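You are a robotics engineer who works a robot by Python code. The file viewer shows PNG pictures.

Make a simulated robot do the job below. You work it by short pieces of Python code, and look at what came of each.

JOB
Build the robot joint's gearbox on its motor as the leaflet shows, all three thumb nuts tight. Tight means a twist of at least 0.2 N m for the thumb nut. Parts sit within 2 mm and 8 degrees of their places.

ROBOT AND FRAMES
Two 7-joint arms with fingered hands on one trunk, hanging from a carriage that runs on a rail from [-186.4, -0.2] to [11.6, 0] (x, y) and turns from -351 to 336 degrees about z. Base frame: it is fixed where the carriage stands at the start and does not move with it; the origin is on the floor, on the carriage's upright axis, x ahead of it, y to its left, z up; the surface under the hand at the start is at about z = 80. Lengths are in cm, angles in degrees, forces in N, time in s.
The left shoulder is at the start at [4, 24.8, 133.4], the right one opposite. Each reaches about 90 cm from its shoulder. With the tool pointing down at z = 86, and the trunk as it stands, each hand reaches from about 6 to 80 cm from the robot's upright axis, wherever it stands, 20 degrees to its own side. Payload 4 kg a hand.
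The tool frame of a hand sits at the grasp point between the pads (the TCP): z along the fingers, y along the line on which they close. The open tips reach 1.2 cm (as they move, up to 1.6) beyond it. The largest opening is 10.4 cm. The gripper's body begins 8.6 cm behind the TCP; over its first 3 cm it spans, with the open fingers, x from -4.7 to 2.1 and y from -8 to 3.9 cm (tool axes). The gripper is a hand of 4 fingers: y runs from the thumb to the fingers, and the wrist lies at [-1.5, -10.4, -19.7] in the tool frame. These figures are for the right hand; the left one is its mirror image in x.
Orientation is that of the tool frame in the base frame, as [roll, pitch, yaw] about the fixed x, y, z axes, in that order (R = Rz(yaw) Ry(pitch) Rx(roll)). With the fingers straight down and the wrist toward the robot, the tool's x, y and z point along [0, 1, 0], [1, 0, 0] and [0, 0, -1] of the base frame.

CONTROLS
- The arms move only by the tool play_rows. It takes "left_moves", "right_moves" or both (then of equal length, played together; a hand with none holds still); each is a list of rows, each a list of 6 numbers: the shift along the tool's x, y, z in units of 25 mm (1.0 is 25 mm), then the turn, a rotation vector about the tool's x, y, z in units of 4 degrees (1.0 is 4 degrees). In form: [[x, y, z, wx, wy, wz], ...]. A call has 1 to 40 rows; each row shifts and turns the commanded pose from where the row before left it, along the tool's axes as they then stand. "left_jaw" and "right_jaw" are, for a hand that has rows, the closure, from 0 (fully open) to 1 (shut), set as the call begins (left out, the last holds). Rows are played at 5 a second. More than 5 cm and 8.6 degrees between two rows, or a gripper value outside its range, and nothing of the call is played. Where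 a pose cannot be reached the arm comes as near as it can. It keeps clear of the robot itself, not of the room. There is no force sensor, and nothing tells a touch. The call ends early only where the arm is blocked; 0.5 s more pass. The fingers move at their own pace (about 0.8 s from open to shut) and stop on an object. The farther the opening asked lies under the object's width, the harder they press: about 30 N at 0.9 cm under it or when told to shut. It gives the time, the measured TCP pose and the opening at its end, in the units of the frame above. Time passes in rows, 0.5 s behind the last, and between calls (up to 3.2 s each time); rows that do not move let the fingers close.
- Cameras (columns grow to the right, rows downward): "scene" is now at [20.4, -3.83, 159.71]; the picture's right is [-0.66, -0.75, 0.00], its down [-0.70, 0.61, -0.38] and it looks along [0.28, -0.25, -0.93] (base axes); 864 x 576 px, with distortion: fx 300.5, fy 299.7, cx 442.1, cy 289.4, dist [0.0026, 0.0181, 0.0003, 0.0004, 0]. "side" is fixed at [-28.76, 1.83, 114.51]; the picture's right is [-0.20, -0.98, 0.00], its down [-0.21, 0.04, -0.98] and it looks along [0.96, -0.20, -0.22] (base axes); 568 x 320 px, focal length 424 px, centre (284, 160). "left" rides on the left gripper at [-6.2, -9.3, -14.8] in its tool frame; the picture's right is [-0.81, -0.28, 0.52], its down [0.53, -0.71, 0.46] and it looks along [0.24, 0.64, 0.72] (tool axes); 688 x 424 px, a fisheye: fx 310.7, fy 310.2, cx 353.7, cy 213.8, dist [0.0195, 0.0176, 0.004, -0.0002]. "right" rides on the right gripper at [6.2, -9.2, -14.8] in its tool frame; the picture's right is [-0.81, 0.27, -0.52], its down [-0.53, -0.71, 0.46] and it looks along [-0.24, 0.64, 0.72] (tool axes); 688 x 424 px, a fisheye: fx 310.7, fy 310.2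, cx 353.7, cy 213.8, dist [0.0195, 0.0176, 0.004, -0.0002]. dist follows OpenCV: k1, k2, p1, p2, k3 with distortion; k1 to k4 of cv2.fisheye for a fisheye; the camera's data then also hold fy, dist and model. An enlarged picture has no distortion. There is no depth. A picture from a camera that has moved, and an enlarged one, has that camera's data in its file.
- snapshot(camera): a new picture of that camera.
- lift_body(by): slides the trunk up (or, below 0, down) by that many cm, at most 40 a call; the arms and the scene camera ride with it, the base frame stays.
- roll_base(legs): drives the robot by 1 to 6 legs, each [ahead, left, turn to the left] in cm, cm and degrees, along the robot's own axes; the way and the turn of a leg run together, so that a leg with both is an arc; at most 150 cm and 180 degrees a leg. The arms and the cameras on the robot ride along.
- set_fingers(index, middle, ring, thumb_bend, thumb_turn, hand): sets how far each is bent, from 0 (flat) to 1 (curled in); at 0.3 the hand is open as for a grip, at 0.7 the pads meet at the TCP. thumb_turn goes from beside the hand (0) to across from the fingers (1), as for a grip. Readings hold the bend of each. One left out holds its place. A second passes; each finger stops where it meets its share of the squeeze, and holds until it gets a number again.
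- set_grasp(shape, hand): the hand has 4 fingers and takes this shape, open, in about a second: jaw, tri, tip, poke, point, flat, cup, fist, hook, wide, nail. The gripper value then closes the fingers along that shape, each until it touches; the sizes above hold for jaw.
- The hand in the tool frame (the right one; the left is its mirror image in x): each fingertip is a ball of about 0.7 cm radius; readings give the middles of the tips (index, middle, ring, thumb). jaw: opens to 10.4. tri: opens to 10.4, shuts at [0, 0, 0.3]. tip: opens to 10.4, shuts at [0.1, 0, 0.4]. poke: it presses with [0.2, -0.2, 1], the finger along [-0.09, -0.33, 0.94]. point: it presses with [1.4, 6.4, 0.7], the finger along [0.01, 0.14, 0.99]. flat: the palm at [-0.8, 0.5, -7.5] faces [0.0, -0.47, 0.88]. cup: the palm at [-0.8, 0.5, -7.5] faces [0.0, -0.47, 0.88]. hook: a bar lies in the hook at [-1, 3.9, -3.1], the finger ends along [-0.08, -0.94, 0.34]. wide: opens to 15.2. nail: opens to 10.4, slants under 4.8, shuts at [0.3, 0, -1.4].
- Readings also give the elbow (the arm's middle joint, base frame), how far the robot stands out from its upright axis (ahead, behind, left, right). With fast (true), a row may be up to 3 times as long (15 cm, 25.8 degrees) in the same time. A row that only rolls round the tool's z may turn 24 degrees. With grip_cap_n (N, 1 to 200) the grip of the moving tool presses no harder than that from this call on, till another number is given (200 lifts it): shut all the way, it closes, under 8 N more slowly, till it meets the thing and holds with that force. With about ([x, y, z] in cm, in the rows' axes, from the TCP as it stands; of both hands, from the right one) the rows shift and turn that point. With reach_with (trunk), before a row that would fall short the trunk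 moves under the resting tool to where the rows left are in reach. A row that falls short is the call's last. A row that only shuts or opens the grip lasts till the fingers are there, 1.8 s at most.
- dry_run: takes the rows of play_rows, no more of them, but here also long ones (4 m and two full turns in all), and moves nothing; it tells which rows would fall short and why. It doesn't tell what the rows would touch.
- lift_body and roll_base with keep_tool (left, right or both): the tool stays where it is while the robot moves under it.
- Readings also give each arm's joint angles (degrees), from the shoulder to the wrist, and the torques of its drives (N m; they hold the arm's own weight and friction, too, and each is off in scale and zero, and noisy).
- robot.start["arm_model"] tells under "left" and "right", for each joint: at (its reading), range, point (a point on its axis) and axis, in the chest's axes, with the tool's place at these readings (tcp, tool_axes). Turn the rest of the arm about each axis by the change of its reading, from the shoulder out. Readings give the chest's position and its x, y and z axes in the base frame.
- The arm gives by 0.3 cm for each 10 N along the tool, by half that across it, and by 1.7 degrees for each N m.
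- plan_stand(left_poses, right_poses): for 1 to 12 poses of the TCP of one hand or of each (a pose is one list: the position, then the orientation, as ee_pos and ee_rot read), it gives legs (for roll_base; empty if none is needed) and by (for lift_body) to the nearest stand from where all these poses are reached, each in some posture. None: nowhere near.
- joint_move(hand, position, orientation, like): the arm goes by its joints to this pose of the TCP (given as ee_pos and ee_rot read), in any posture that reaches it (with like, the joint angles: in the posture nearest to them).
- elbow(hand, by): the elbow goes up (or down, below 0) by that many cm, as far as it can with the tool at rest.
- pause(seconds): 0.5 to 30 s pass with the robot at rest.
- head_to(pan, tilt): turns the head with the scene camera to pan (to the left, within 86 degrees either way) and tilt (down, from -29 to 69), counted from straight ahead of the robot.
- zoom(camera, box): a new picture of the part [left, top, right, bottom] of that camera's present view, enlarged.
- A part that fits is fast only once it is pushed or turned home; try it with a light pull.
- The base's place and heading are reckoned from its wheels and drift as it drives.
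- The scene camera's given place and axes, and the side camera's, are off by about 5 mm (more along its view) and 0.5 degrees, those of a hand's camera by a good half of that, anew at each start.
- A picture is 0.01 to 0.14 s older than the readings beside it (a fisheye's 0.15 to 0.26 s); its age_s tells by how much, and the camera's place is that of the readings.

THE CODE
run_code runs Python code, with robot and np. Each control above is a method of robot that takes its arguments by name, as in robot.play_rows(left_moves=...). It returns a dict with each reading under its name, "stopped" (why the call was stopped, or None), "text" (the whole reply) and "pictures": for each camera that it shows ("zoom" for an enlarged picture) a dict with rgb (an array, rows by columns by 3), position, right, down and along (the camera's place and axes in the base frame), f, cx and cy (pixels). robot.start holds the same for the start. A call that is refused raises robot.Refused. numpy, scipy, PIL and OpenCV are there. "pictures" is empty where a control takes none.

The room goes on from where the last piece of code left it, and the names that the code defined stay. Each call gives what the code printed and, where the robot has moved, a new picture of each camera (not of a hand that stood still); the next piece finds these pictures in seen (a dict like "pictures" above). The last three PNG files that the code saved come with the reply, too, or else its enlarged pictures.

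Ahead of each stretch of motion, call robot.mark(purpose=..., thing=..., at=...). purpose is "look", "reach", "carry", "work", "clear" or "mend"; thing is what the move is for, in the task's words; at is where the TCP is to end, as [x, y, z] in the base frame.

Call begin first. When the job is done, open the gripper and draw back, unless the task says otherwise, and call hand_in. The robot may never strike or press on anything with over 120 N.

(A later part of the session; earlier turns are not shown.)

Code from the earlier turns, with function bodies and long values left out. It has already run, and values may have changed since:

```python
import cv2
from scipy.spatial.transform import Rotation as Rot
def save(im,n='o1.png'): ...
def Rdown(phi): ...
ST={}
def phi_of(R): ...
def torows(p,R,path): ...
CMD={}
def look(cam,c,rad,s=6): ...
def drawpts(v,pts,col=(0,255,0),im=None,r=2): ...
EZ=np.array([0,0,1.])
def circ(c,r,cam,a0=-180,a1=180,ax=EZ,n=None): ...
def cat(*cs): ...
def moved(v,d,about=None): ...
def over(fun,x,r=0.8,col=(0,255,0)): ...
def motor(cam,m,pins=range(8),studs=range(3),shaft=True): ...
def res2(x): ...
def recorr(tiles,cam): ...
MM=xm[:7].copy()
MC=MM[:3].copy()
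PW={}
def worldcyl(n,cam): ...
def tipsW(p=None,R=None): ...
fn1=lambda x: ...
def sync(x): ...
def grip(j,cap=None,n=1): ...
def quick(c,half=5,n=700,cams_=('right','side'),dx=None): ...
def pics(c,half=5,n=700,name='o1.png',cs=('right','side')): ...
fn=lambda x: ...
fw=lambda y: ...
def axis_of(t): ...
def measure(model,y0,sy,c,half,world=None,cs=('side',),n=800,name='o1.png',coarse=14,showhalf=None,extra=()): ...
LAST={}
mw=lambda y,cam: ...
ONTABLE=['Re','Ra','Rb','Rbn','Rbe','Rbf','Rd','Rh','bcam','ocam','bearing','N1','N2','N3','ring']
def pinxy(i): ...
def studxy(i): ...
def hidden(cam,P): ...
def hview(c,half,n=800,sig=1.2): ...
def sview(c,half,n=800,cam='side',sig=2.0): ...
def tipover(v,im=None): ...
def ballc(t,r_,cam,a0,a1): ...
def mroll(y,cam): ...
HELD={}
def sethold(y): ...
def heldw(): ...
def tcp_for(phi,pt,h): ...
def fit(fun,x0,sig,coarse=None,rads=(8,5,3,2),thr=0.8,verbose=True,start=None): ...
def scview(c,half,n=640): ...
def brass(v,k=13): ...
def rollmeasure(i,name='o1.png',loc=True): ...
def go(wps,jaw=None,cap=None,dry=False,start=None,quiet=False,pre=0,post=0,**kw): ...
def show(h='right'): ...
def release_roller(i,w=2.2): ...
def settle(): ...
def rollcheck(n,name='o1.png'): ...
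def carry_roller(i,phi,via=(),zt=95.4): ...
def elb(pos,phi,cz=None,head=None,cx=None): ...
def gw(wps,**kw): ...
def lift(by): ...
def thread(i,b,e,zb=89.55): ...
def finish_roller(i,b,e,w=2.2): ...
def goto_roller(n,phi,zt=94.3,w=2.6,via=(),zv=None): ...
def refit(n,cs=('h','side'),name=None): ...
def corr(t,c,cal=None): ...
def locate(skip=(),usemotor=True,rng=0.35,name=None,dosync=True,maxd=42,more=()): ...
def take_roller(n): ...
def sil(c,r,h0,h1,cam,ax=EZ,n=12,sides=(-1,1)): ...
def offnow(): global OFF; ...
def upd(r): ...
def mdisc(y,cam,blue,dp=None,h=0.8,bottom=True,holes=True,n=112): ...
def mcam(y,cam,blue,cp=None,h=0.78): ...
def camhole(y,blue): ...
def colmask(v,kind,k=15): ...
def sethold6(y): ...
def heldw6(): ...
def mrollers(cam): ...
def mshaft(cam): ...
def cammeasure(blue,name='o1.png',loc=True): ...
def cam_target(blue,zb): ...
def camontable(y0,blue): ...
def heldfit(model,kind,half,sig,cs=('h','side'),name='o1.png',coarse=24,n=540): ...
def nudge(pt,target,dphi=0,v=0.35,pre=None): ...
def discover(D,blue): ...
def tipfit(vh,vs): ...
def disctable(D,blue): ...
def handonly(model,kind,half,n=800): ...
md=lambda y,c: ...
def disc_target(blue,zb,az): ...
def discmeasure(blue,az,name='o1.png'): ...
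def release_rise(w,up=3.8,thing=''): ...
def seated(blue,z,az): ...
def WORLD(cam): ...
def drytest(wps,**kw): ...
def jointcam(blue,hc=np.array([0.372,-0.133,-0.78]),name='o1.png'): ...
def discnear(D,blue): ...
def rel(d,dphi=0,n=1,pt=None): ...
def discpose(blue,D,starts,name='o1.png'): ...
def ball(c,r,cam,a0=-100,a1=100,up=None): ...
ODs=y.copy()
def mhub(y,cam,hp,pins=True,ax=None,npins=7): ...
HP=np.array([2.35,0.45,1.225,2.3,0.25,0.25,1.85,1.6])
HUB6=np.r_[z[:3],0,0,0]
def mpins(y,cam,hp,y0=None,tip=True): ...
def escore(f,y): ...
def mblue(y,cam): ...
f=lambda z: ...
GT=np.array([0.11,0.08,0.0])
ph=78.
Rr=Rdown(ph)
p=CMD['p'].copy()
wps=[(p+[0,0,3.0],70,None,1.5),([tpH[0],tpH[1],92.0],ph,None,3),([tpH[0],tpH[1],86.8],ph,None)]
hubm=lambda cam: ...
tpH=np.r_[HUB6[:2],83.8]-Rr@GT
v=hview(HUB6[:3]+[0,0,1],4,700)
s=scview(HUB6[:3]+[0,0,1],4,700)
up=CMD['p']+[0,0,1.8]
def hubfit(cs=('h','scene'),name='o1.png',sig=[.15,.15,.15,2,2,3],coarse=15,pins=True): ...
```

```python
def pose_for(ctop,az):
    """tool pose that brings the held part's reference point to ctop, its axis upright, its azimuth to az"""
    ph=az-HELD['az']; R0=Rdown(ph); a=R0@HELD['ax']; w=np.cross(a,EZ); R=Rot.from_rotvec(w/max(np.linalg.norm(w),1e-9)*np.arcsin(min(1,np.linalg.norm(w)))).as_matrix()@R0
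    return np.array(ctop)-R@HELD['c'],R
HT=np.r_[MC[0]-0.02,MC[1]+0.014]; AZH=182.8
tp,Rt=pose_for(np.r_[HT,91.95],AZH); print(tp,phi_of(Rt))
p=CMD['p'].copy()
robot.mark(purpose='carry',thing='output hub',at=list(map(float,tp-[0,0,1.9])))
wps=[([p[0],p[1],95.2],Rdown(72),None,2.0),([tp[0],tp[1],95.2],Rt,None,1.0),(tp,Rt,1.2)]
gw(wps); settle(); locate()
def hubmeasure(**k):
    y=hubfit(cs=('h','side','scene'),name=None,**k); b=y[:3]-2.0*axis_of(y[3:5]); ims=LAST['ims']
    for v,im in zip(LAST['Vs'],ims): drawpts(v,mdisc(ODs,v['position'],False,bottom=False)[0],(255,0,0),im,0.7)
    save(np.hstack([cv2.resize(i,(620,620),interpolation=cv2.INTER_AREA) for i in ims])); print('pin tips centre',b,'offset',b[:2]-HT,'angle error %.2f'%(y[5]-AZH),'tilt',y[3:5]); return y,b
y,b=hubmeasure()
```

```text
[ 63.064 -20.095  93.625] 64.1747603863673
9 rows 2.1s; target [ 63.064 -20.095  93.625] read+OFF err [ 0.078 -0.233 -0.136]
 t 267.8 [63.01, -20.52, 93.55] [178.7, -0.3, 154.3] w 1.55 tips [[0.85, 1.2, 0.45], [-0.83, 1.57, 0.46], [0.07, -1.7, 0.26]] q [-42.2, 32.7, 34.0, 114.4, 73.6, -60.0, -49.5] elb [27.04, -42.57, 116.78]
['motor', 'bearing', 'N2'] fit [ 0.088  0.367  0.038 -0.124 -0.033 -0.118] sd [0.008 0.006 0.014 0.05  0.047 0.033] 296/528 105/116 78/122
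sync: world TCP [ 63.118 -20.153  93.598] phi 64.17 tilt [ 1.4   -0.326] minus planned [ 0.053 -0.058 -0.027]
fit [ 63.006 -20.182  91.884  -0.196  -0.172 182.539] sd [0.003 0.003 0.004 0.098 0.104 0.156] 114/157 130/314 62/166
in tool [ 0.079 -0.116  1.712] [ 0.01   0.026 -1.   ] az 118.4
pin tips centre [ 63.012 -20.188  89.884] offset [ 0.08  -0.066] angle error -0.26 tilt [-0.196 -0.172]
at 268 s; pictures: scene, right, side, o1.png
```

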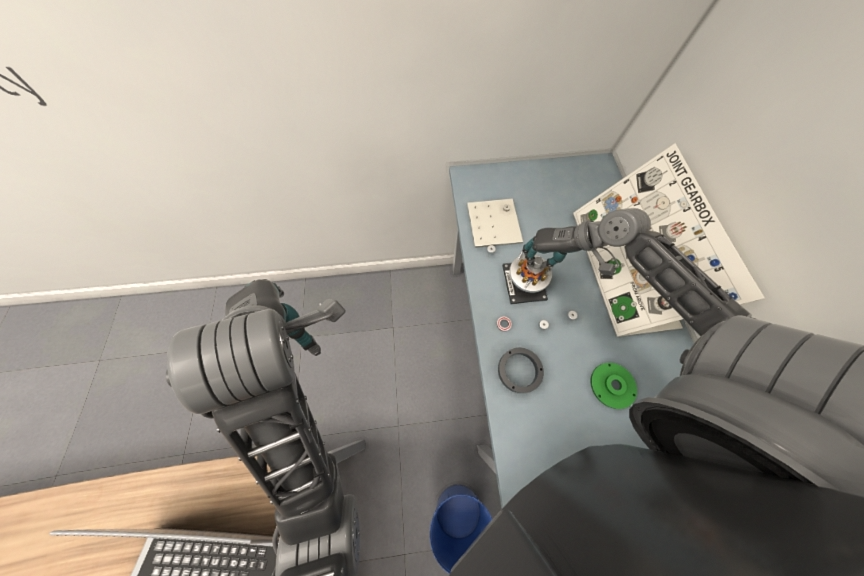

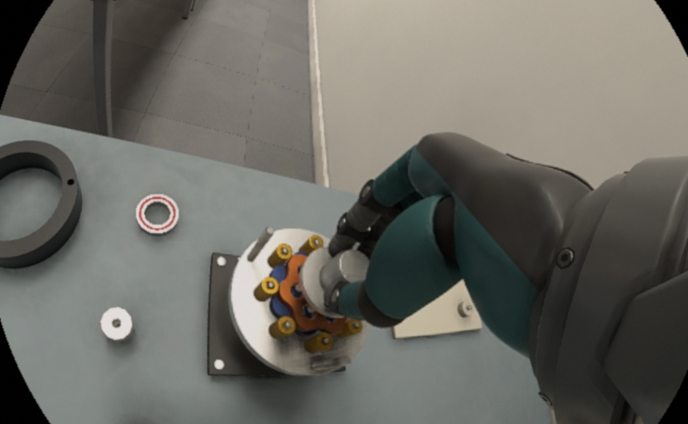

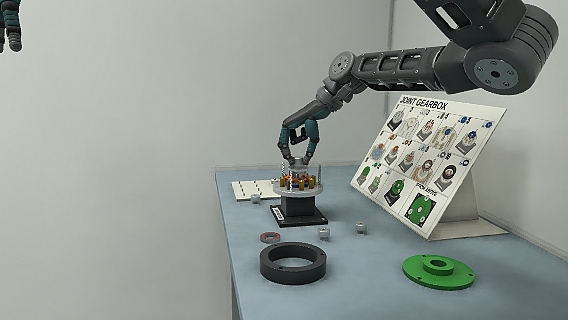

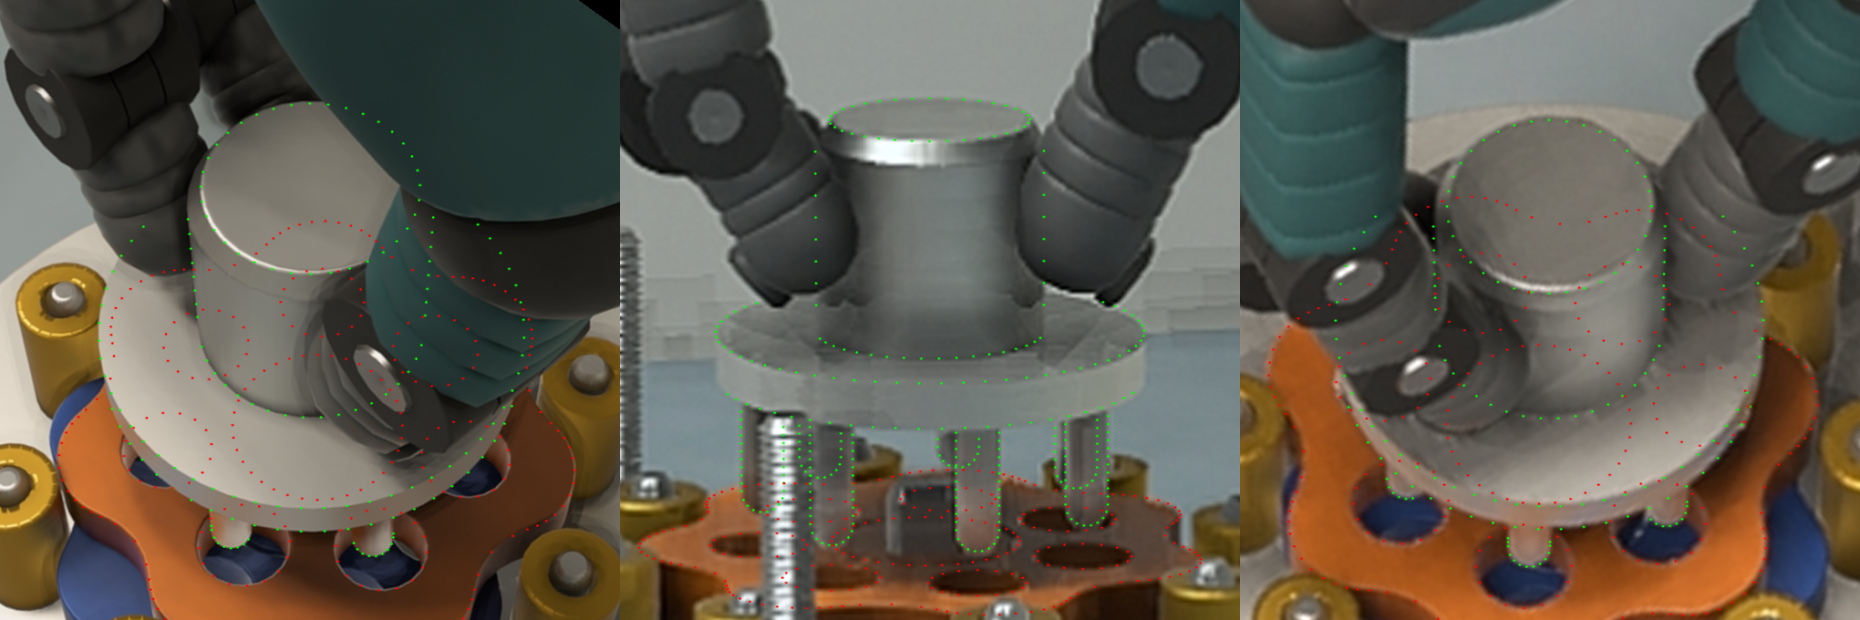

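```python
nudge(b,[b[0]-0.04,b[1]+0.05,88.95],0.2,v=0.45)
locate(); y,b=hubmeasure()
```

```text
['motor', 'bearing', 'N2'] fit [ 0.102  0.285  0.121 -0.131 -0.022 -0.045] sd [0.008 0.006 0.013 0.049 0.046 0.032] 272/528 108/116 75/122
sync: world TCP [ 63.012 -20.055  92.801] phi 64.15 tilt [ 1.393 -0.316] minus planned [-0.065  0.048  0.137]
fit [ 63.018 -20.126  90.674  -4.577   5.187 183.456] sd [0.004 0.003 0.005 0.12  0.155 0.195] 85/169 132/337 74/166
in tool [-0.048 -0.113  2.125] [-0.041  0.135 -0.99 ] az 119.3
pin tips centre [ 62.838 -20.286  88.689] offset [-0.094 -0.163] angle error 0.66 tilt [-4.577  5.187]
at 270 s; pictures: scene, right, side, o1.png
```

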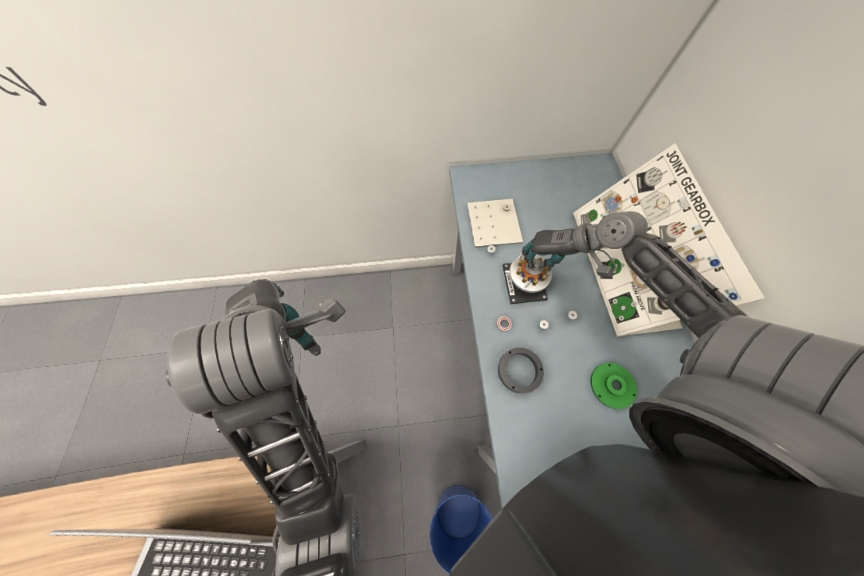

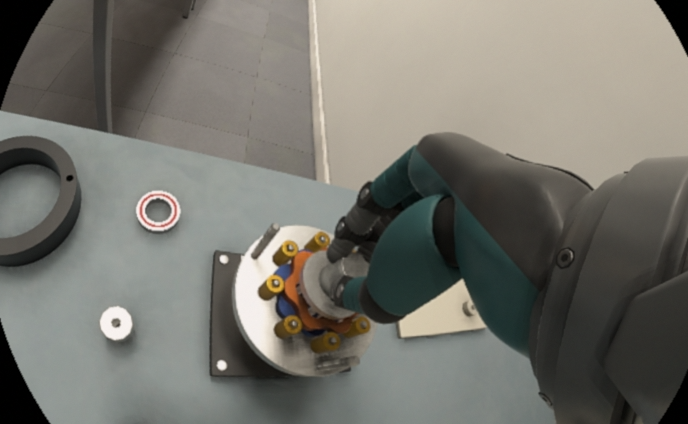

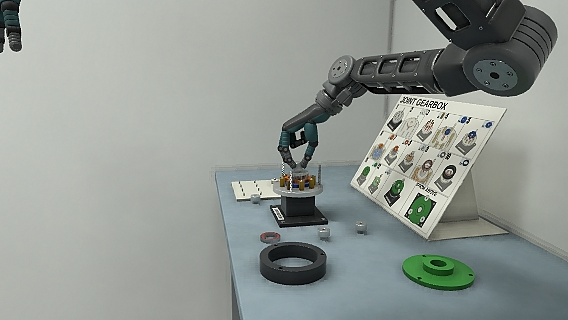

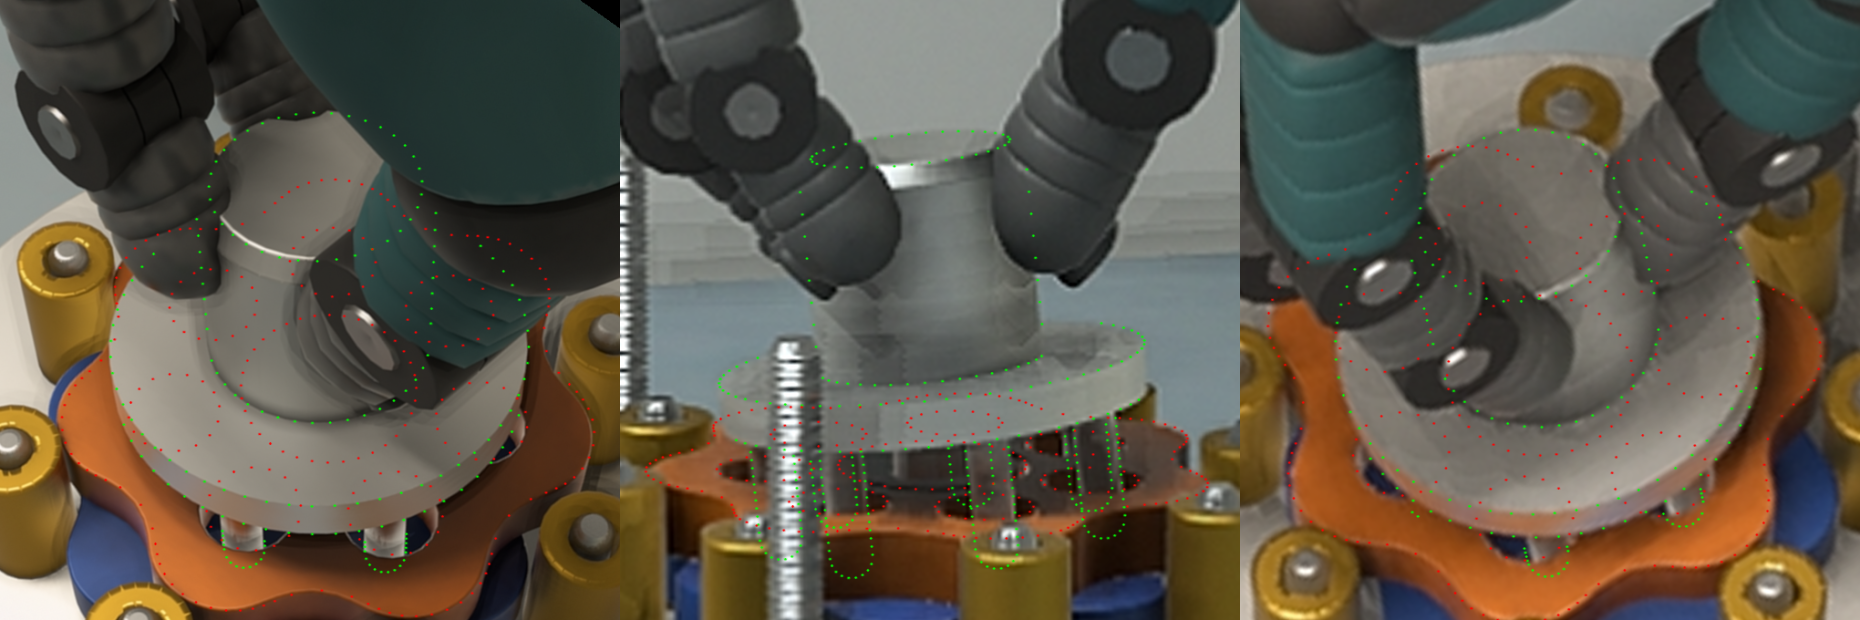

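```python
show(); print(ST['right_bend'],ST['right_fingertips'])
c=y[:3]+[0,0,1.3]
Vs=[hview(c,3.4,620),sview(c,3.4,620),scview(c,3.4,620)]
tips=[CMD['p']+CMD['R']@np.array(ST['right_fingertips'][i]) for i in (0,1,3)]
save(np.hstack([drawpts(v,cat(*[ball(t,0.7,v['position'],-180,180) for t in tips])[0],(0,255,0),None,0.8) for v in Vs]))
ax=axis_of(y[3:5])
for t in tips:
    d=t-y[:3]; h=d@ax; r=d-h*ax; print('h %.2f r %.2f az %.0f'%(h,np.linalg.norm(r),np.degrees(np.arctan2(r[1],r[0]))))
```

```text
t 270.3 [62.91, -20.34, 92.68] [178.5, -0.4, 154.2] w 1.09 tips [[1.06, 0.77, 0.38], [-0.97, 1.45, 0.52], [-0.32, -1.19, 0.27]] q [-41.9, 32.4, 33.1, 113.6, 73.3, -59.2, -50.1] elb [26.58, -42.54, 116.78]
[0.7, 0.63, 1.0, 0.65, 1.0] [[1.06, 0.77, 0.38], [-0.97, 1.45, 0.52], [-2.53, -0.39, -6.64], [-0.32, -1.19, 0.27]]
h 1.80 r 1.34 az 126
h 1.84 r 1.58 az 31
h 1.70 r 1.33 az -107
at 270 s; pictures: o1.png
```

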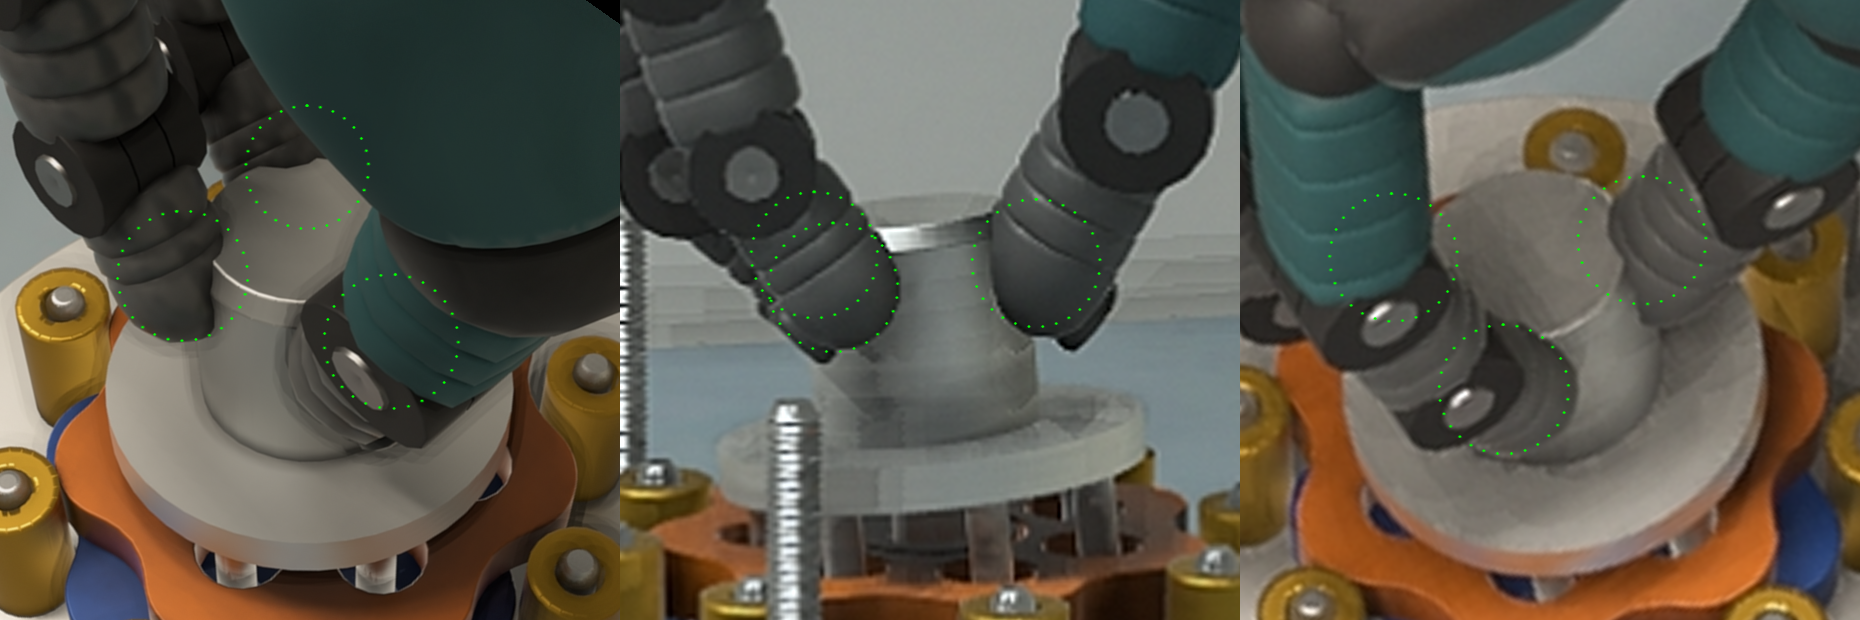

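```python
p=CMD['p'].copy(); robot.mark(purpose='clear',thing='output hub',at=list(map(float,p+[0,0,2.4])))
upd(robot.play_rows(right_moves=[[0]*6],right_jaw=1-3.8/10.4)); show(); settle()
HUBS=np.r_[HT,89.96,0,0,AZH]
def hubseat(y0,name='o1.png'):
    c=y0[:3]+[0,0,0.6]; Vs=[hview(c,3.6,620),sview(c,3.6,620),scview(c,3.6,620)]
    f=lambda y:[(v,mhub(y,v['position'],HP)) for v in Vs]
    y=fit(f,y0,[.15,.15,.4,3,3,1],coarse=30,rads=(8,6,5,4,3,2)); save(np.hstack(over(f,y)),name); print('hub',y-HUBS); return y
locate(); y=hubseat(HUBS)
```

```text
t 271.4 [62.91, -20.34, 92.71] [178.5, -0.4, 154.2] w 3.76 tips [[0.92, 2.57, 0.46], [-0.85, 2.56, 0.33], [0.04, -2.72, 0.3]] q [-41.9, 32.5, 33.1, 113.7, 73.3, -59.3, -50.1] elb [26.58, -42.54, 116.78]
['motor', 'bearing', 'N2'] fit [ 0.111  0.303  0.121 -0.18   0.001 -0.053] sd [0.008 0.006 0.014 0.049 0.046 0.032] 269/528 107/116 76/122
sync: world TCP [ 63.021 -20.057  92.821] phi 64.14 tilt [ 1.344 -0.293] minus planned [ 0.008 -0.001  0.02 ]
fit [ 62.952 -20.096  89.985  -0.138  -0.234 182.8  ] sd [0.004 0.005 0.005 0.165 0.165 1.   ] 84/138 75/138 93/138
hub [ 0.02   0.026  0.025 -0.138 -0.234  0.   ]
at 272 s; pictures: scene, right, side, o1.png
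```

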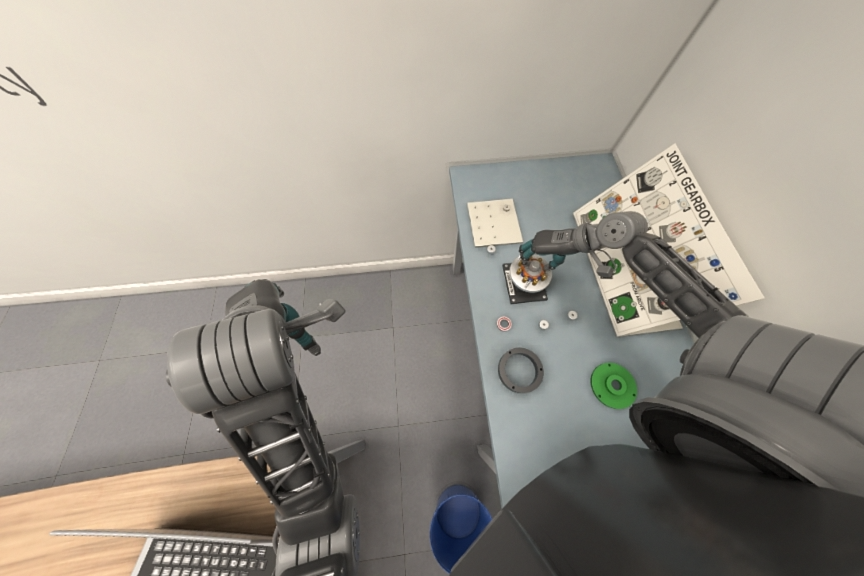

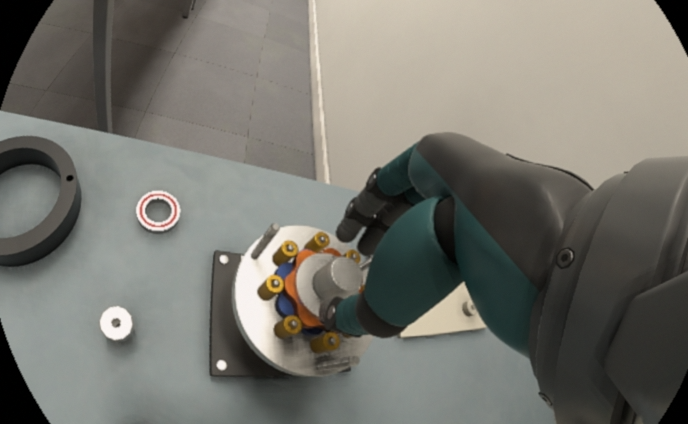

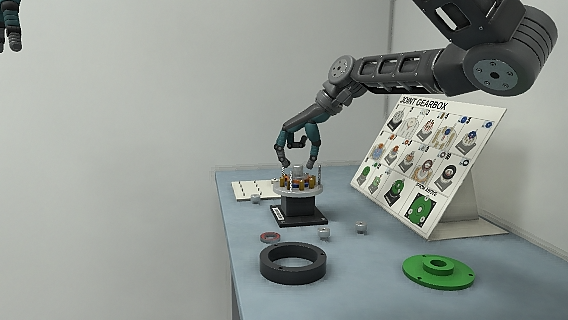

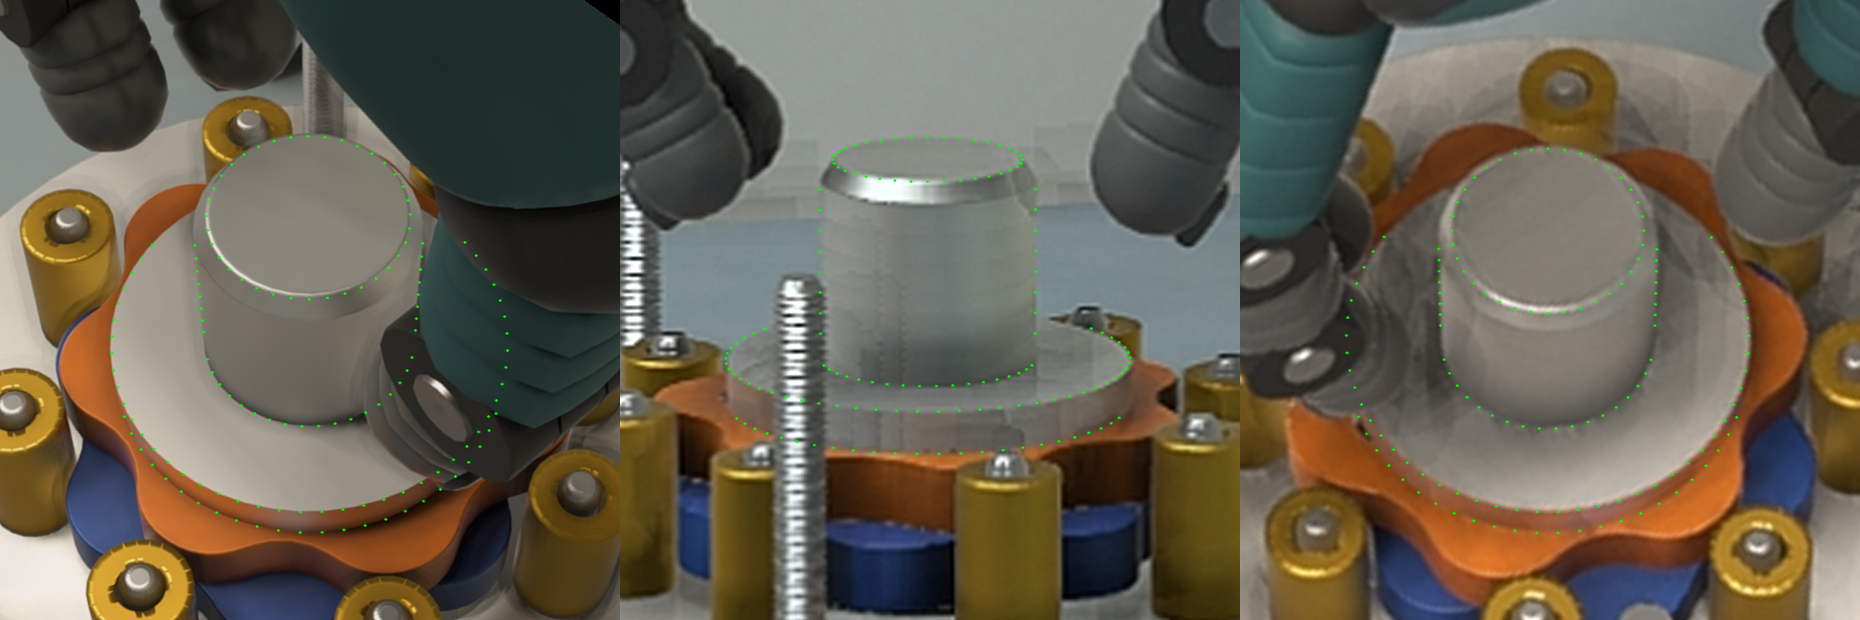

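```python
HUBS=y.copy()
_W0=WORLD
def WORLD(cam): return cat(motor(cam,MM,pins=[]),mrollers(cam),mhub(HUBS,cam,HP))
BR=np.r_[PW['bearing'][:3],0,0,0]; GB=np.array([0.3,-0.2,-0.65])
ph=62.; Rr=Rdown(ph); tpB=BR[:3]-Rr@GB; p=CMD['p'].copy()
robot.mark(purpose='reach',thing='bearing',at=list(map(float,tpB)))
wps=[(p+[0,0,2.6],ph,None,1.2),([tpB[0]+1,tpB[1]-0.7,94.0],ph,None,3),([tpB[0],tpB[1],83.6],ph,None)]
gw(wps)
upd(robot.set_grasp(shape='nail',hand='right')); show()
locate(name='o1.png')
```

```text
9 rows 2.2s; target [ 51.05  -11.538  83.6  ] read+OFF err [-0.021 -0.017 -0.23 ]
 t 274.1 [50.9, -11.74, 83.43] [-179.9, -0.1, 152.0] w 3.77 tips [[0.92, 2.57, 0.46], [-0.85, 2.56, 0.33], [0.04, -2.72, 0.3]] q [-46.4, 19.2, 13.2, 119.0, 48.0, -44.5, -41.7] elb [18.77, -38.79, 115.09]
 t 275.0 [50.89, -11.74, 83.46] [-179.9, -0.1, 152.0] w 9.05 tips [[0.02, 5.72, 0.18], [-0.86, -0.38, -4.65], [0.11, -5.87, 0.21]] q [-46.5, 19.2, 13.2, 119.0, 48.0, -44.5, -41.7] elb [18.77, -38.79, 115.09]
['motor', 'bearing', 'ring'] fit [ 0.072  0.262 -0.077  0.143 -0.17   0.047] sd [0.006 0.005 0.008 0.061 0.048 0.034] 89/666 103/116 61/136
sync: world TCP [ 50.962 -11.478  83.383] phi 62.05 tilt [ 0.102 -0.035] minus planned [-0.088  0.06  -0.217]
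at 277 s; pictures: scene, right, side, o1.png
```

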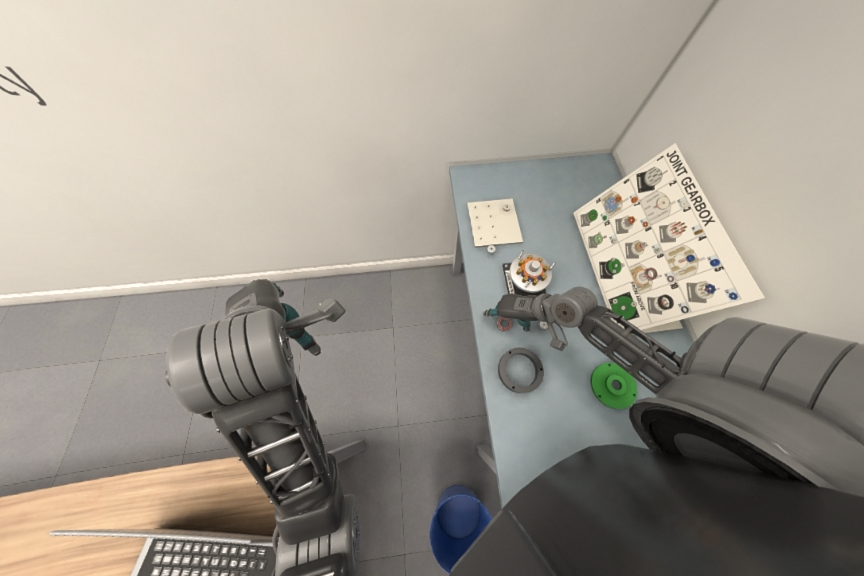

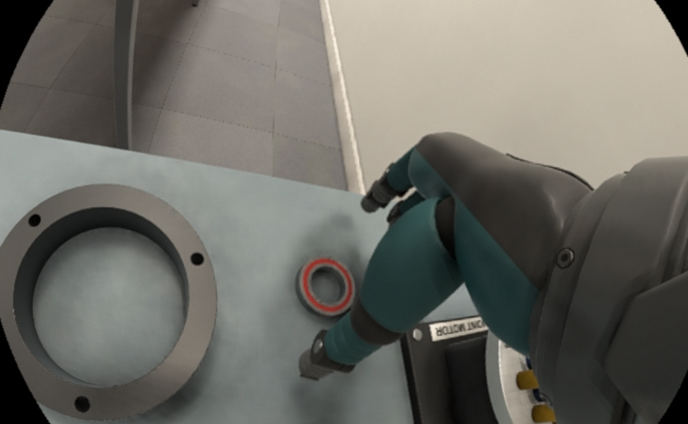

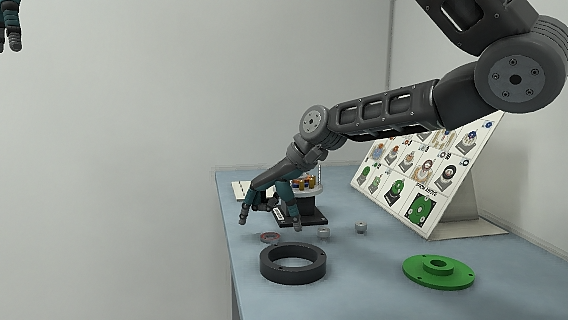

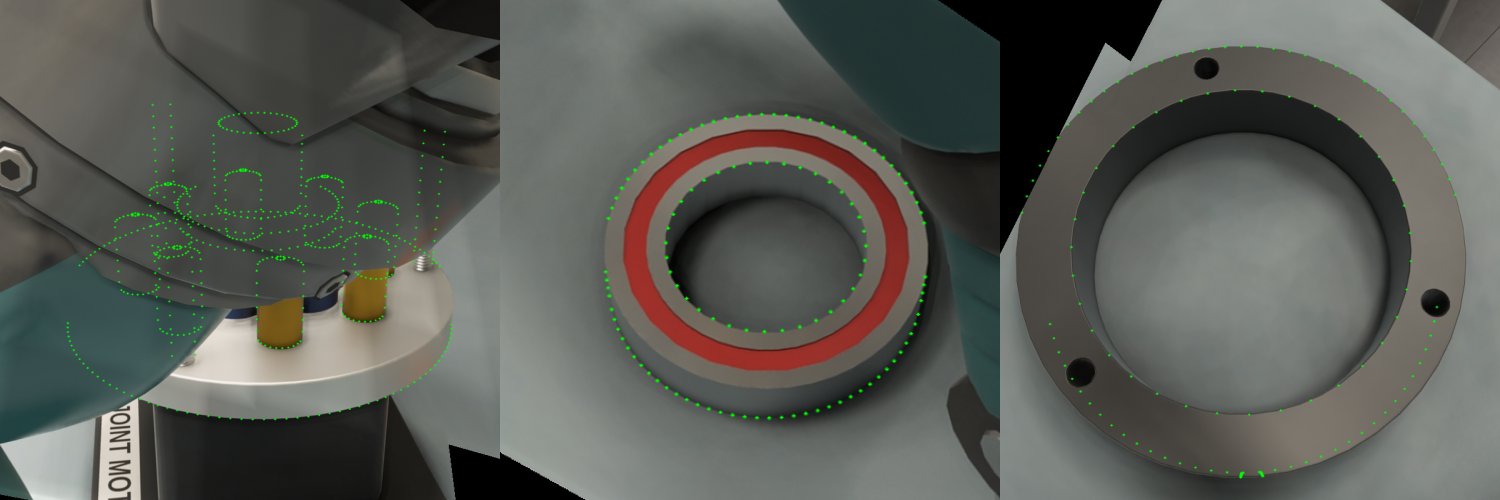

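```python
TRing2=[moved(t,LAST['x'],LAST['p']) for t in look('right',PW['ring'][:3]-LAST['x'][:3]-[0,0,1],7)]
gw([(tpB+[0,0,1.6],ph,0.9,0.6),(tpB,ph,0.7)],jaw=1-4.7/10.4,cap=5); settle()
locate()
def mbear(y,cam,bottom=True):
    c=np.array(y[:3],float); ax=axis_of(y[3:5]); cs=[circ(c,2.05,cam,70,290,ax,n=40),circ(c,1.275,cam,ax=ax,n=40),circ(c,BRR[0],cam,ax=ax,n=40),circ(c,BRR[1],cam,ax=ax,n=40)]
    if bottom: cs+=[circ(c-0.8*ax,2.05,cam,-70,70,ax,n=24),sil(c,2.05,-0.7,-0.1,cam,ax,n=4)]
    return cat(*cs)
BRR=np.array([1.52,1.81])
Vs=[hview(BR[:3],3.0,640),sview(BR[:3],3.0,640)]
def f(z):
    BRR[:]=z[2:]; return [(v,mbear([z[0],z[1],80.78,0,0,0],v['position'])) for v in Vs]
z=fit(f,[BR[0],BR[1],1.52,1.81],[.1,.1,.05,.05],rads=(6,5,4,3,2)); BRR[:]=z[2:]; BR=np.array([z[0],z[1],80.78,0,0,0])
print('in tool',CMD['R'].T@(BR[:3]-CMD['p'])); save(np.hstack(over(f,z)))
```

```text
5 rows 5.9s; target [ 51.05  -11.538  80.148] read+OFF err [ 0.009 -0.267  0.041]
 t 280.9 [50.93, -11.99, 80.25] [-179.9, -0.1, 152.0] w 5.17 tips [[0.13, 2.86, -1.26], [-0.89, -0.39, -5.0], [-0.05, -3.1, -1.11]] q [-44.3, 19.6, 10.9, 113.0, 49.5, -40.9, -44.7] elb [19.62, -38.41, 114.14]
['bearing', 'ring'] fit [ 0.136  0.374 -0.006 -0.001 -0.072  0.151] sd [0.007 0.007 0.013 0.137 0.075 0.058] 89/116 53/136
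sync: world TCP [ 51.066 -11.616  80.244] phi 62.15 tilt [-0.042  0.063] minus planned [ 0.016 -0.079  0.096]
fit [ 50.707 -11.567   1.521   1.811] sd [0.003 0.003 0.004 0.004] 170/192 70/192
in tool [ 0.341 -0.125 -0.535]
at 281 s; pictures: scene, right, side, o1.png
```

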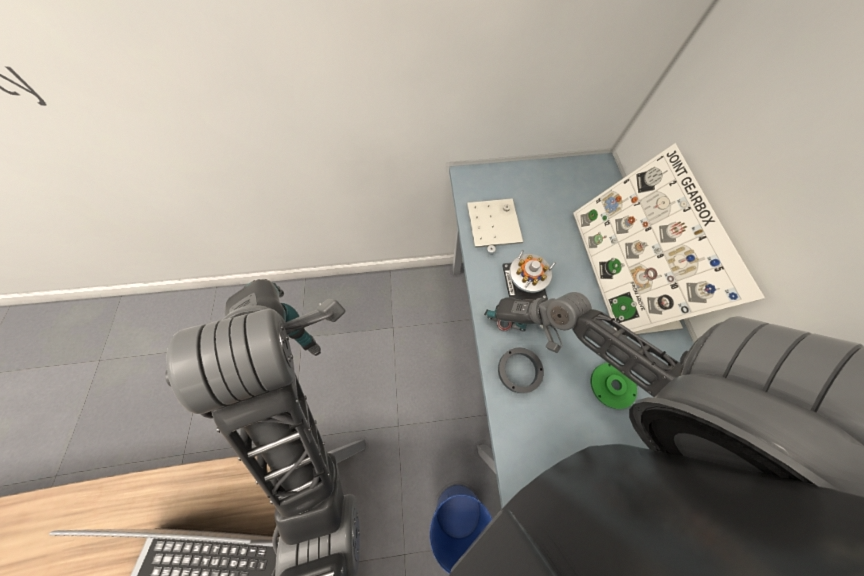

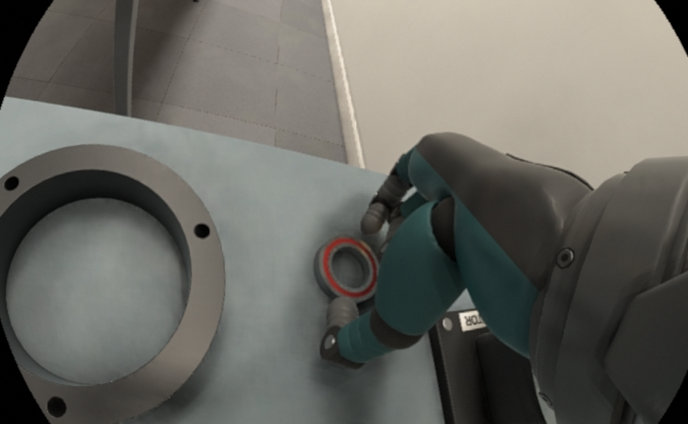

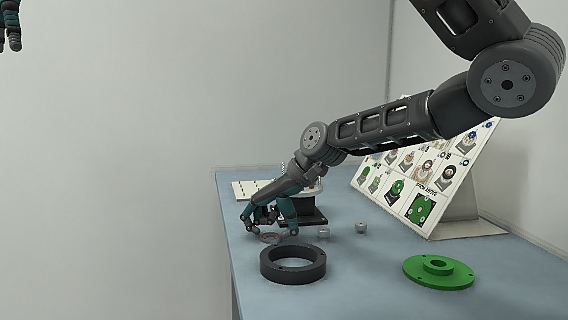

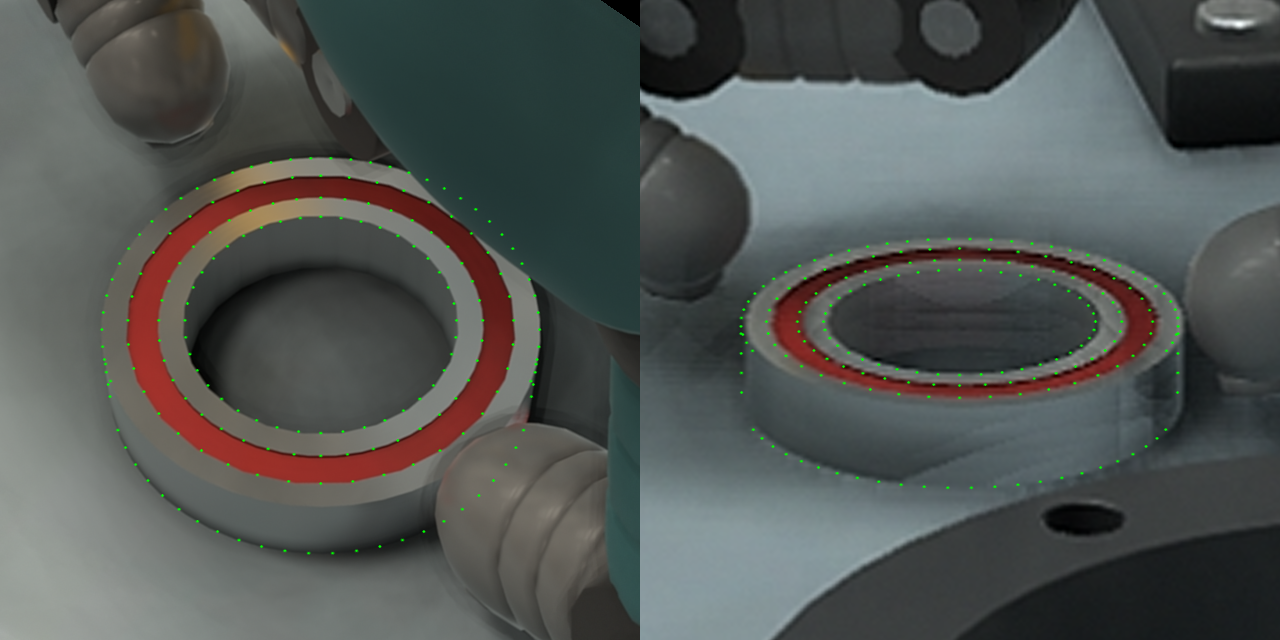

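```python
TRing3=[moved(t,LAST['x'],LAST['p']) for t in look('right',PW['ring'][:3]-LAST['x'][:3]-[0,0,1],7)]
R_=CMD['R']; tgt=CMD['p']+R_@np.array([0.06,0.0,0.17])
upd(robot.play_rows(right_moves=torows(CMD['p'],R_,[(tgt,R_)]))); CMD['p']=tgt
grip(1,5); ONTABLE.remove('bearing'); sethold6(BR)
up=CMD['p']+[0,0,1.6]
robot.mark(purpose='carry',thing='bearing',at=list(map(float,up)))
gw([(up,None,0.8)]); settle(); locate()
y=heldfit(mbear,None,3.0,[.15,.15,.15,3,3,1],n=640)
```

```text
t 283.3 [50.95, -11.93, 79.95] [-179.9, -0.1, 152.0] w 3.38 tips [[0.18, 2.41, -1.36], [-0.85, -0.35, -5.25], [0.21, -2.66, -1.41]] q [-44.2, 19.5, 10.8, 112.7, 49.5, -40.6, -44.9] elb [19.97, -38.39, 113.97]
in tool [ 0.281 -0.125 -0.705] [ 0.001 -0.001 -1.   ] az -62.2
3 rows 1.1s; target [ 51.013 -11.589  81.674] read+OFF err [ 0.156 -0.166 -0.165]
 t 284.4 [51.04, -11.94, 81.57] [-179.9, -0.1, 152.0] w 3.32 tips [[0.18, 2.41, -1.36], [-0.87, -0.3, -5.66], [0.21, -2.65, -1.46]] q [-45.4, 19.7, 11.8, 115.6, 48.8, -42.2, -43.1] elb [19.4, -38.6, 114.32]
['ring'] fit [-0.011  0.273  0.015  0.022  0.018 -0.057] sd [0.014 0.036 0.04  0.143 0.134 0.141] 61/136
sync: world TCP [ 51.029 -11.657  81.585] phi 61.94 tilt [-0.019  0.153] minus planned [ 0.016 -0.068 -0.09 ]
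fit [ 50.75  -11.675  82.295  -0.954  -0.484  -0.207] sd [0.004 0.002 0.003 0.118 0.089 1.   ] 143/192 159/192
in tool [ 0.239 -0.148 -0.709] [ 0.017  0.009 -1.   ] az -62.2
at 285 s; pictures: scene, right, side, o1.png
```

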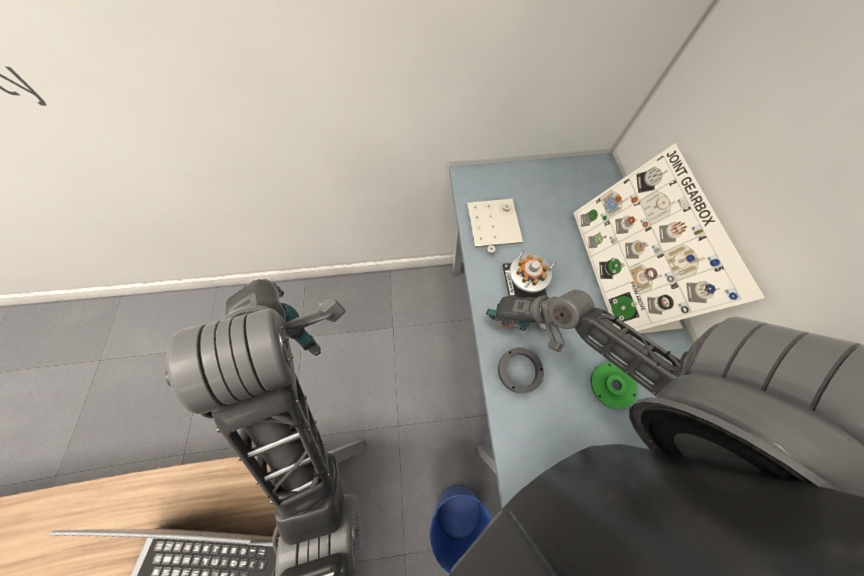

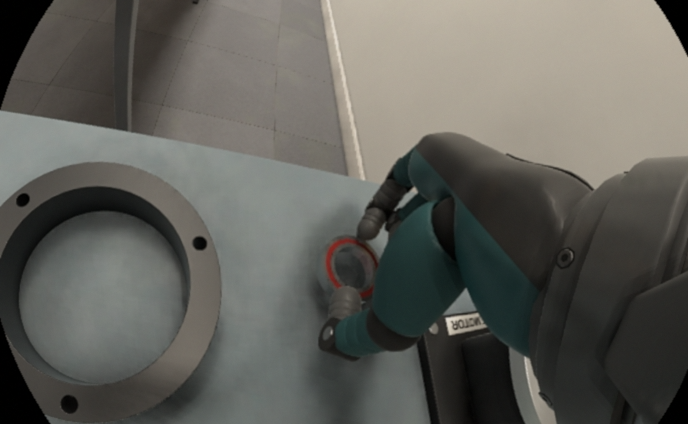

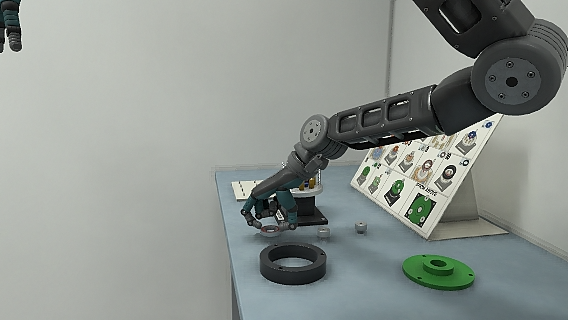

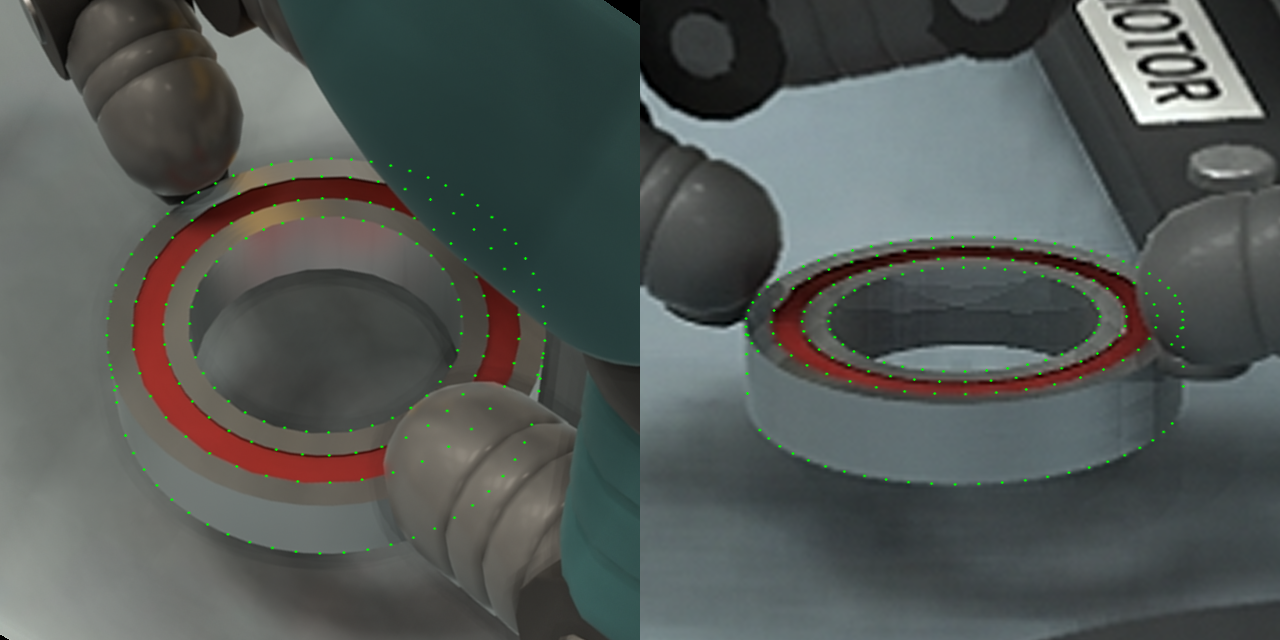

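```python
SH=HUBS[:3]+HP[3]*axis_of(HUBS[3:5]); print(SH)
tp,Rt=pose_for(SH+[0,0,0.8+0.4],HELD['az']+62); p=CMD['p'].copy()
robot.mark(purpose='carry',thing='bearing',at=list(map(float,tp-[0,0,1.4])))
wps=[([p[0]+0.8,p[1]-0.5,94.4],Rt,None,3.0),([tp[0],tp[1],94.4],Rt,None,1.0),(tp,Rt,1.2)]
gw(wps); settle(); locate()
def bearmeasure():
    y=heldfit(mbear,None,2.9,[.12,.12,.1,2,2,1],cs=('h','side','scene'),n=600,name=None,coarse=21); ims=LAST['ims']; b=y[:3]-0.8*axis_of(y[3:5])
    for v,im in zip(LAST['Vs'],ims): drawpts(v,mhub(HUBS,v['position'],HP)[0],(255,0,0),im,0.7)
    save(np.hstack(ims)); print('bottom centre',b,'offset',b-SH,'tilt',y[3:5]); return y,b
y,b=bearmeasure()
```

```text
[ 62.942 -20.091  92.362]
10 rows 2.3s; target [ 63.215 -20.061  92.85 ] read+OFF err [ 0.214 -0.073  0.087]
 t 287.2 [63.3, -20.32, 93.0] [179.3, -0.8, 152.2] w 3.32 tips [[0.18, 2.41, -1.36], [-0.87, -0.3, -5.66], [0.21, -2.65, -1.46]] q [-42.7, 34.2, 32.8, 114.3, 72.4, -58.0, -45.7] elb [27.14, -43.07, 116.96]
['motor', 'N2'] fit [ 0.036  0.275  0.053  0.106  0.185 -0.142] sd [0.009 0.007 0.015 0.077 0.057 0.047] 343/666 87/122
sync: world TCP [ 63.326 -20.045  93.043] phi 62.05 tilt [1.1   0.563] minus planned [0.11  0.016 0.193]
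fit [ 63.038 -20.099  93.751  -1.192  -2.205  -0.105] sd [0.003 0.003 0.003 0.115 0.103 1.   ] 131/192 151/192 84/192
in tool [ 0.241 -0.175 -0.706] [ 0.061  0.013 -0.998] az -62.2
bottom centre [ 63.068 -20.116  92.952] offset [ 0.126 -0.025  0.59 ] tilt [-1.192 -2.205]
at 288 s; pictures: scene, right, side, o1.png
```

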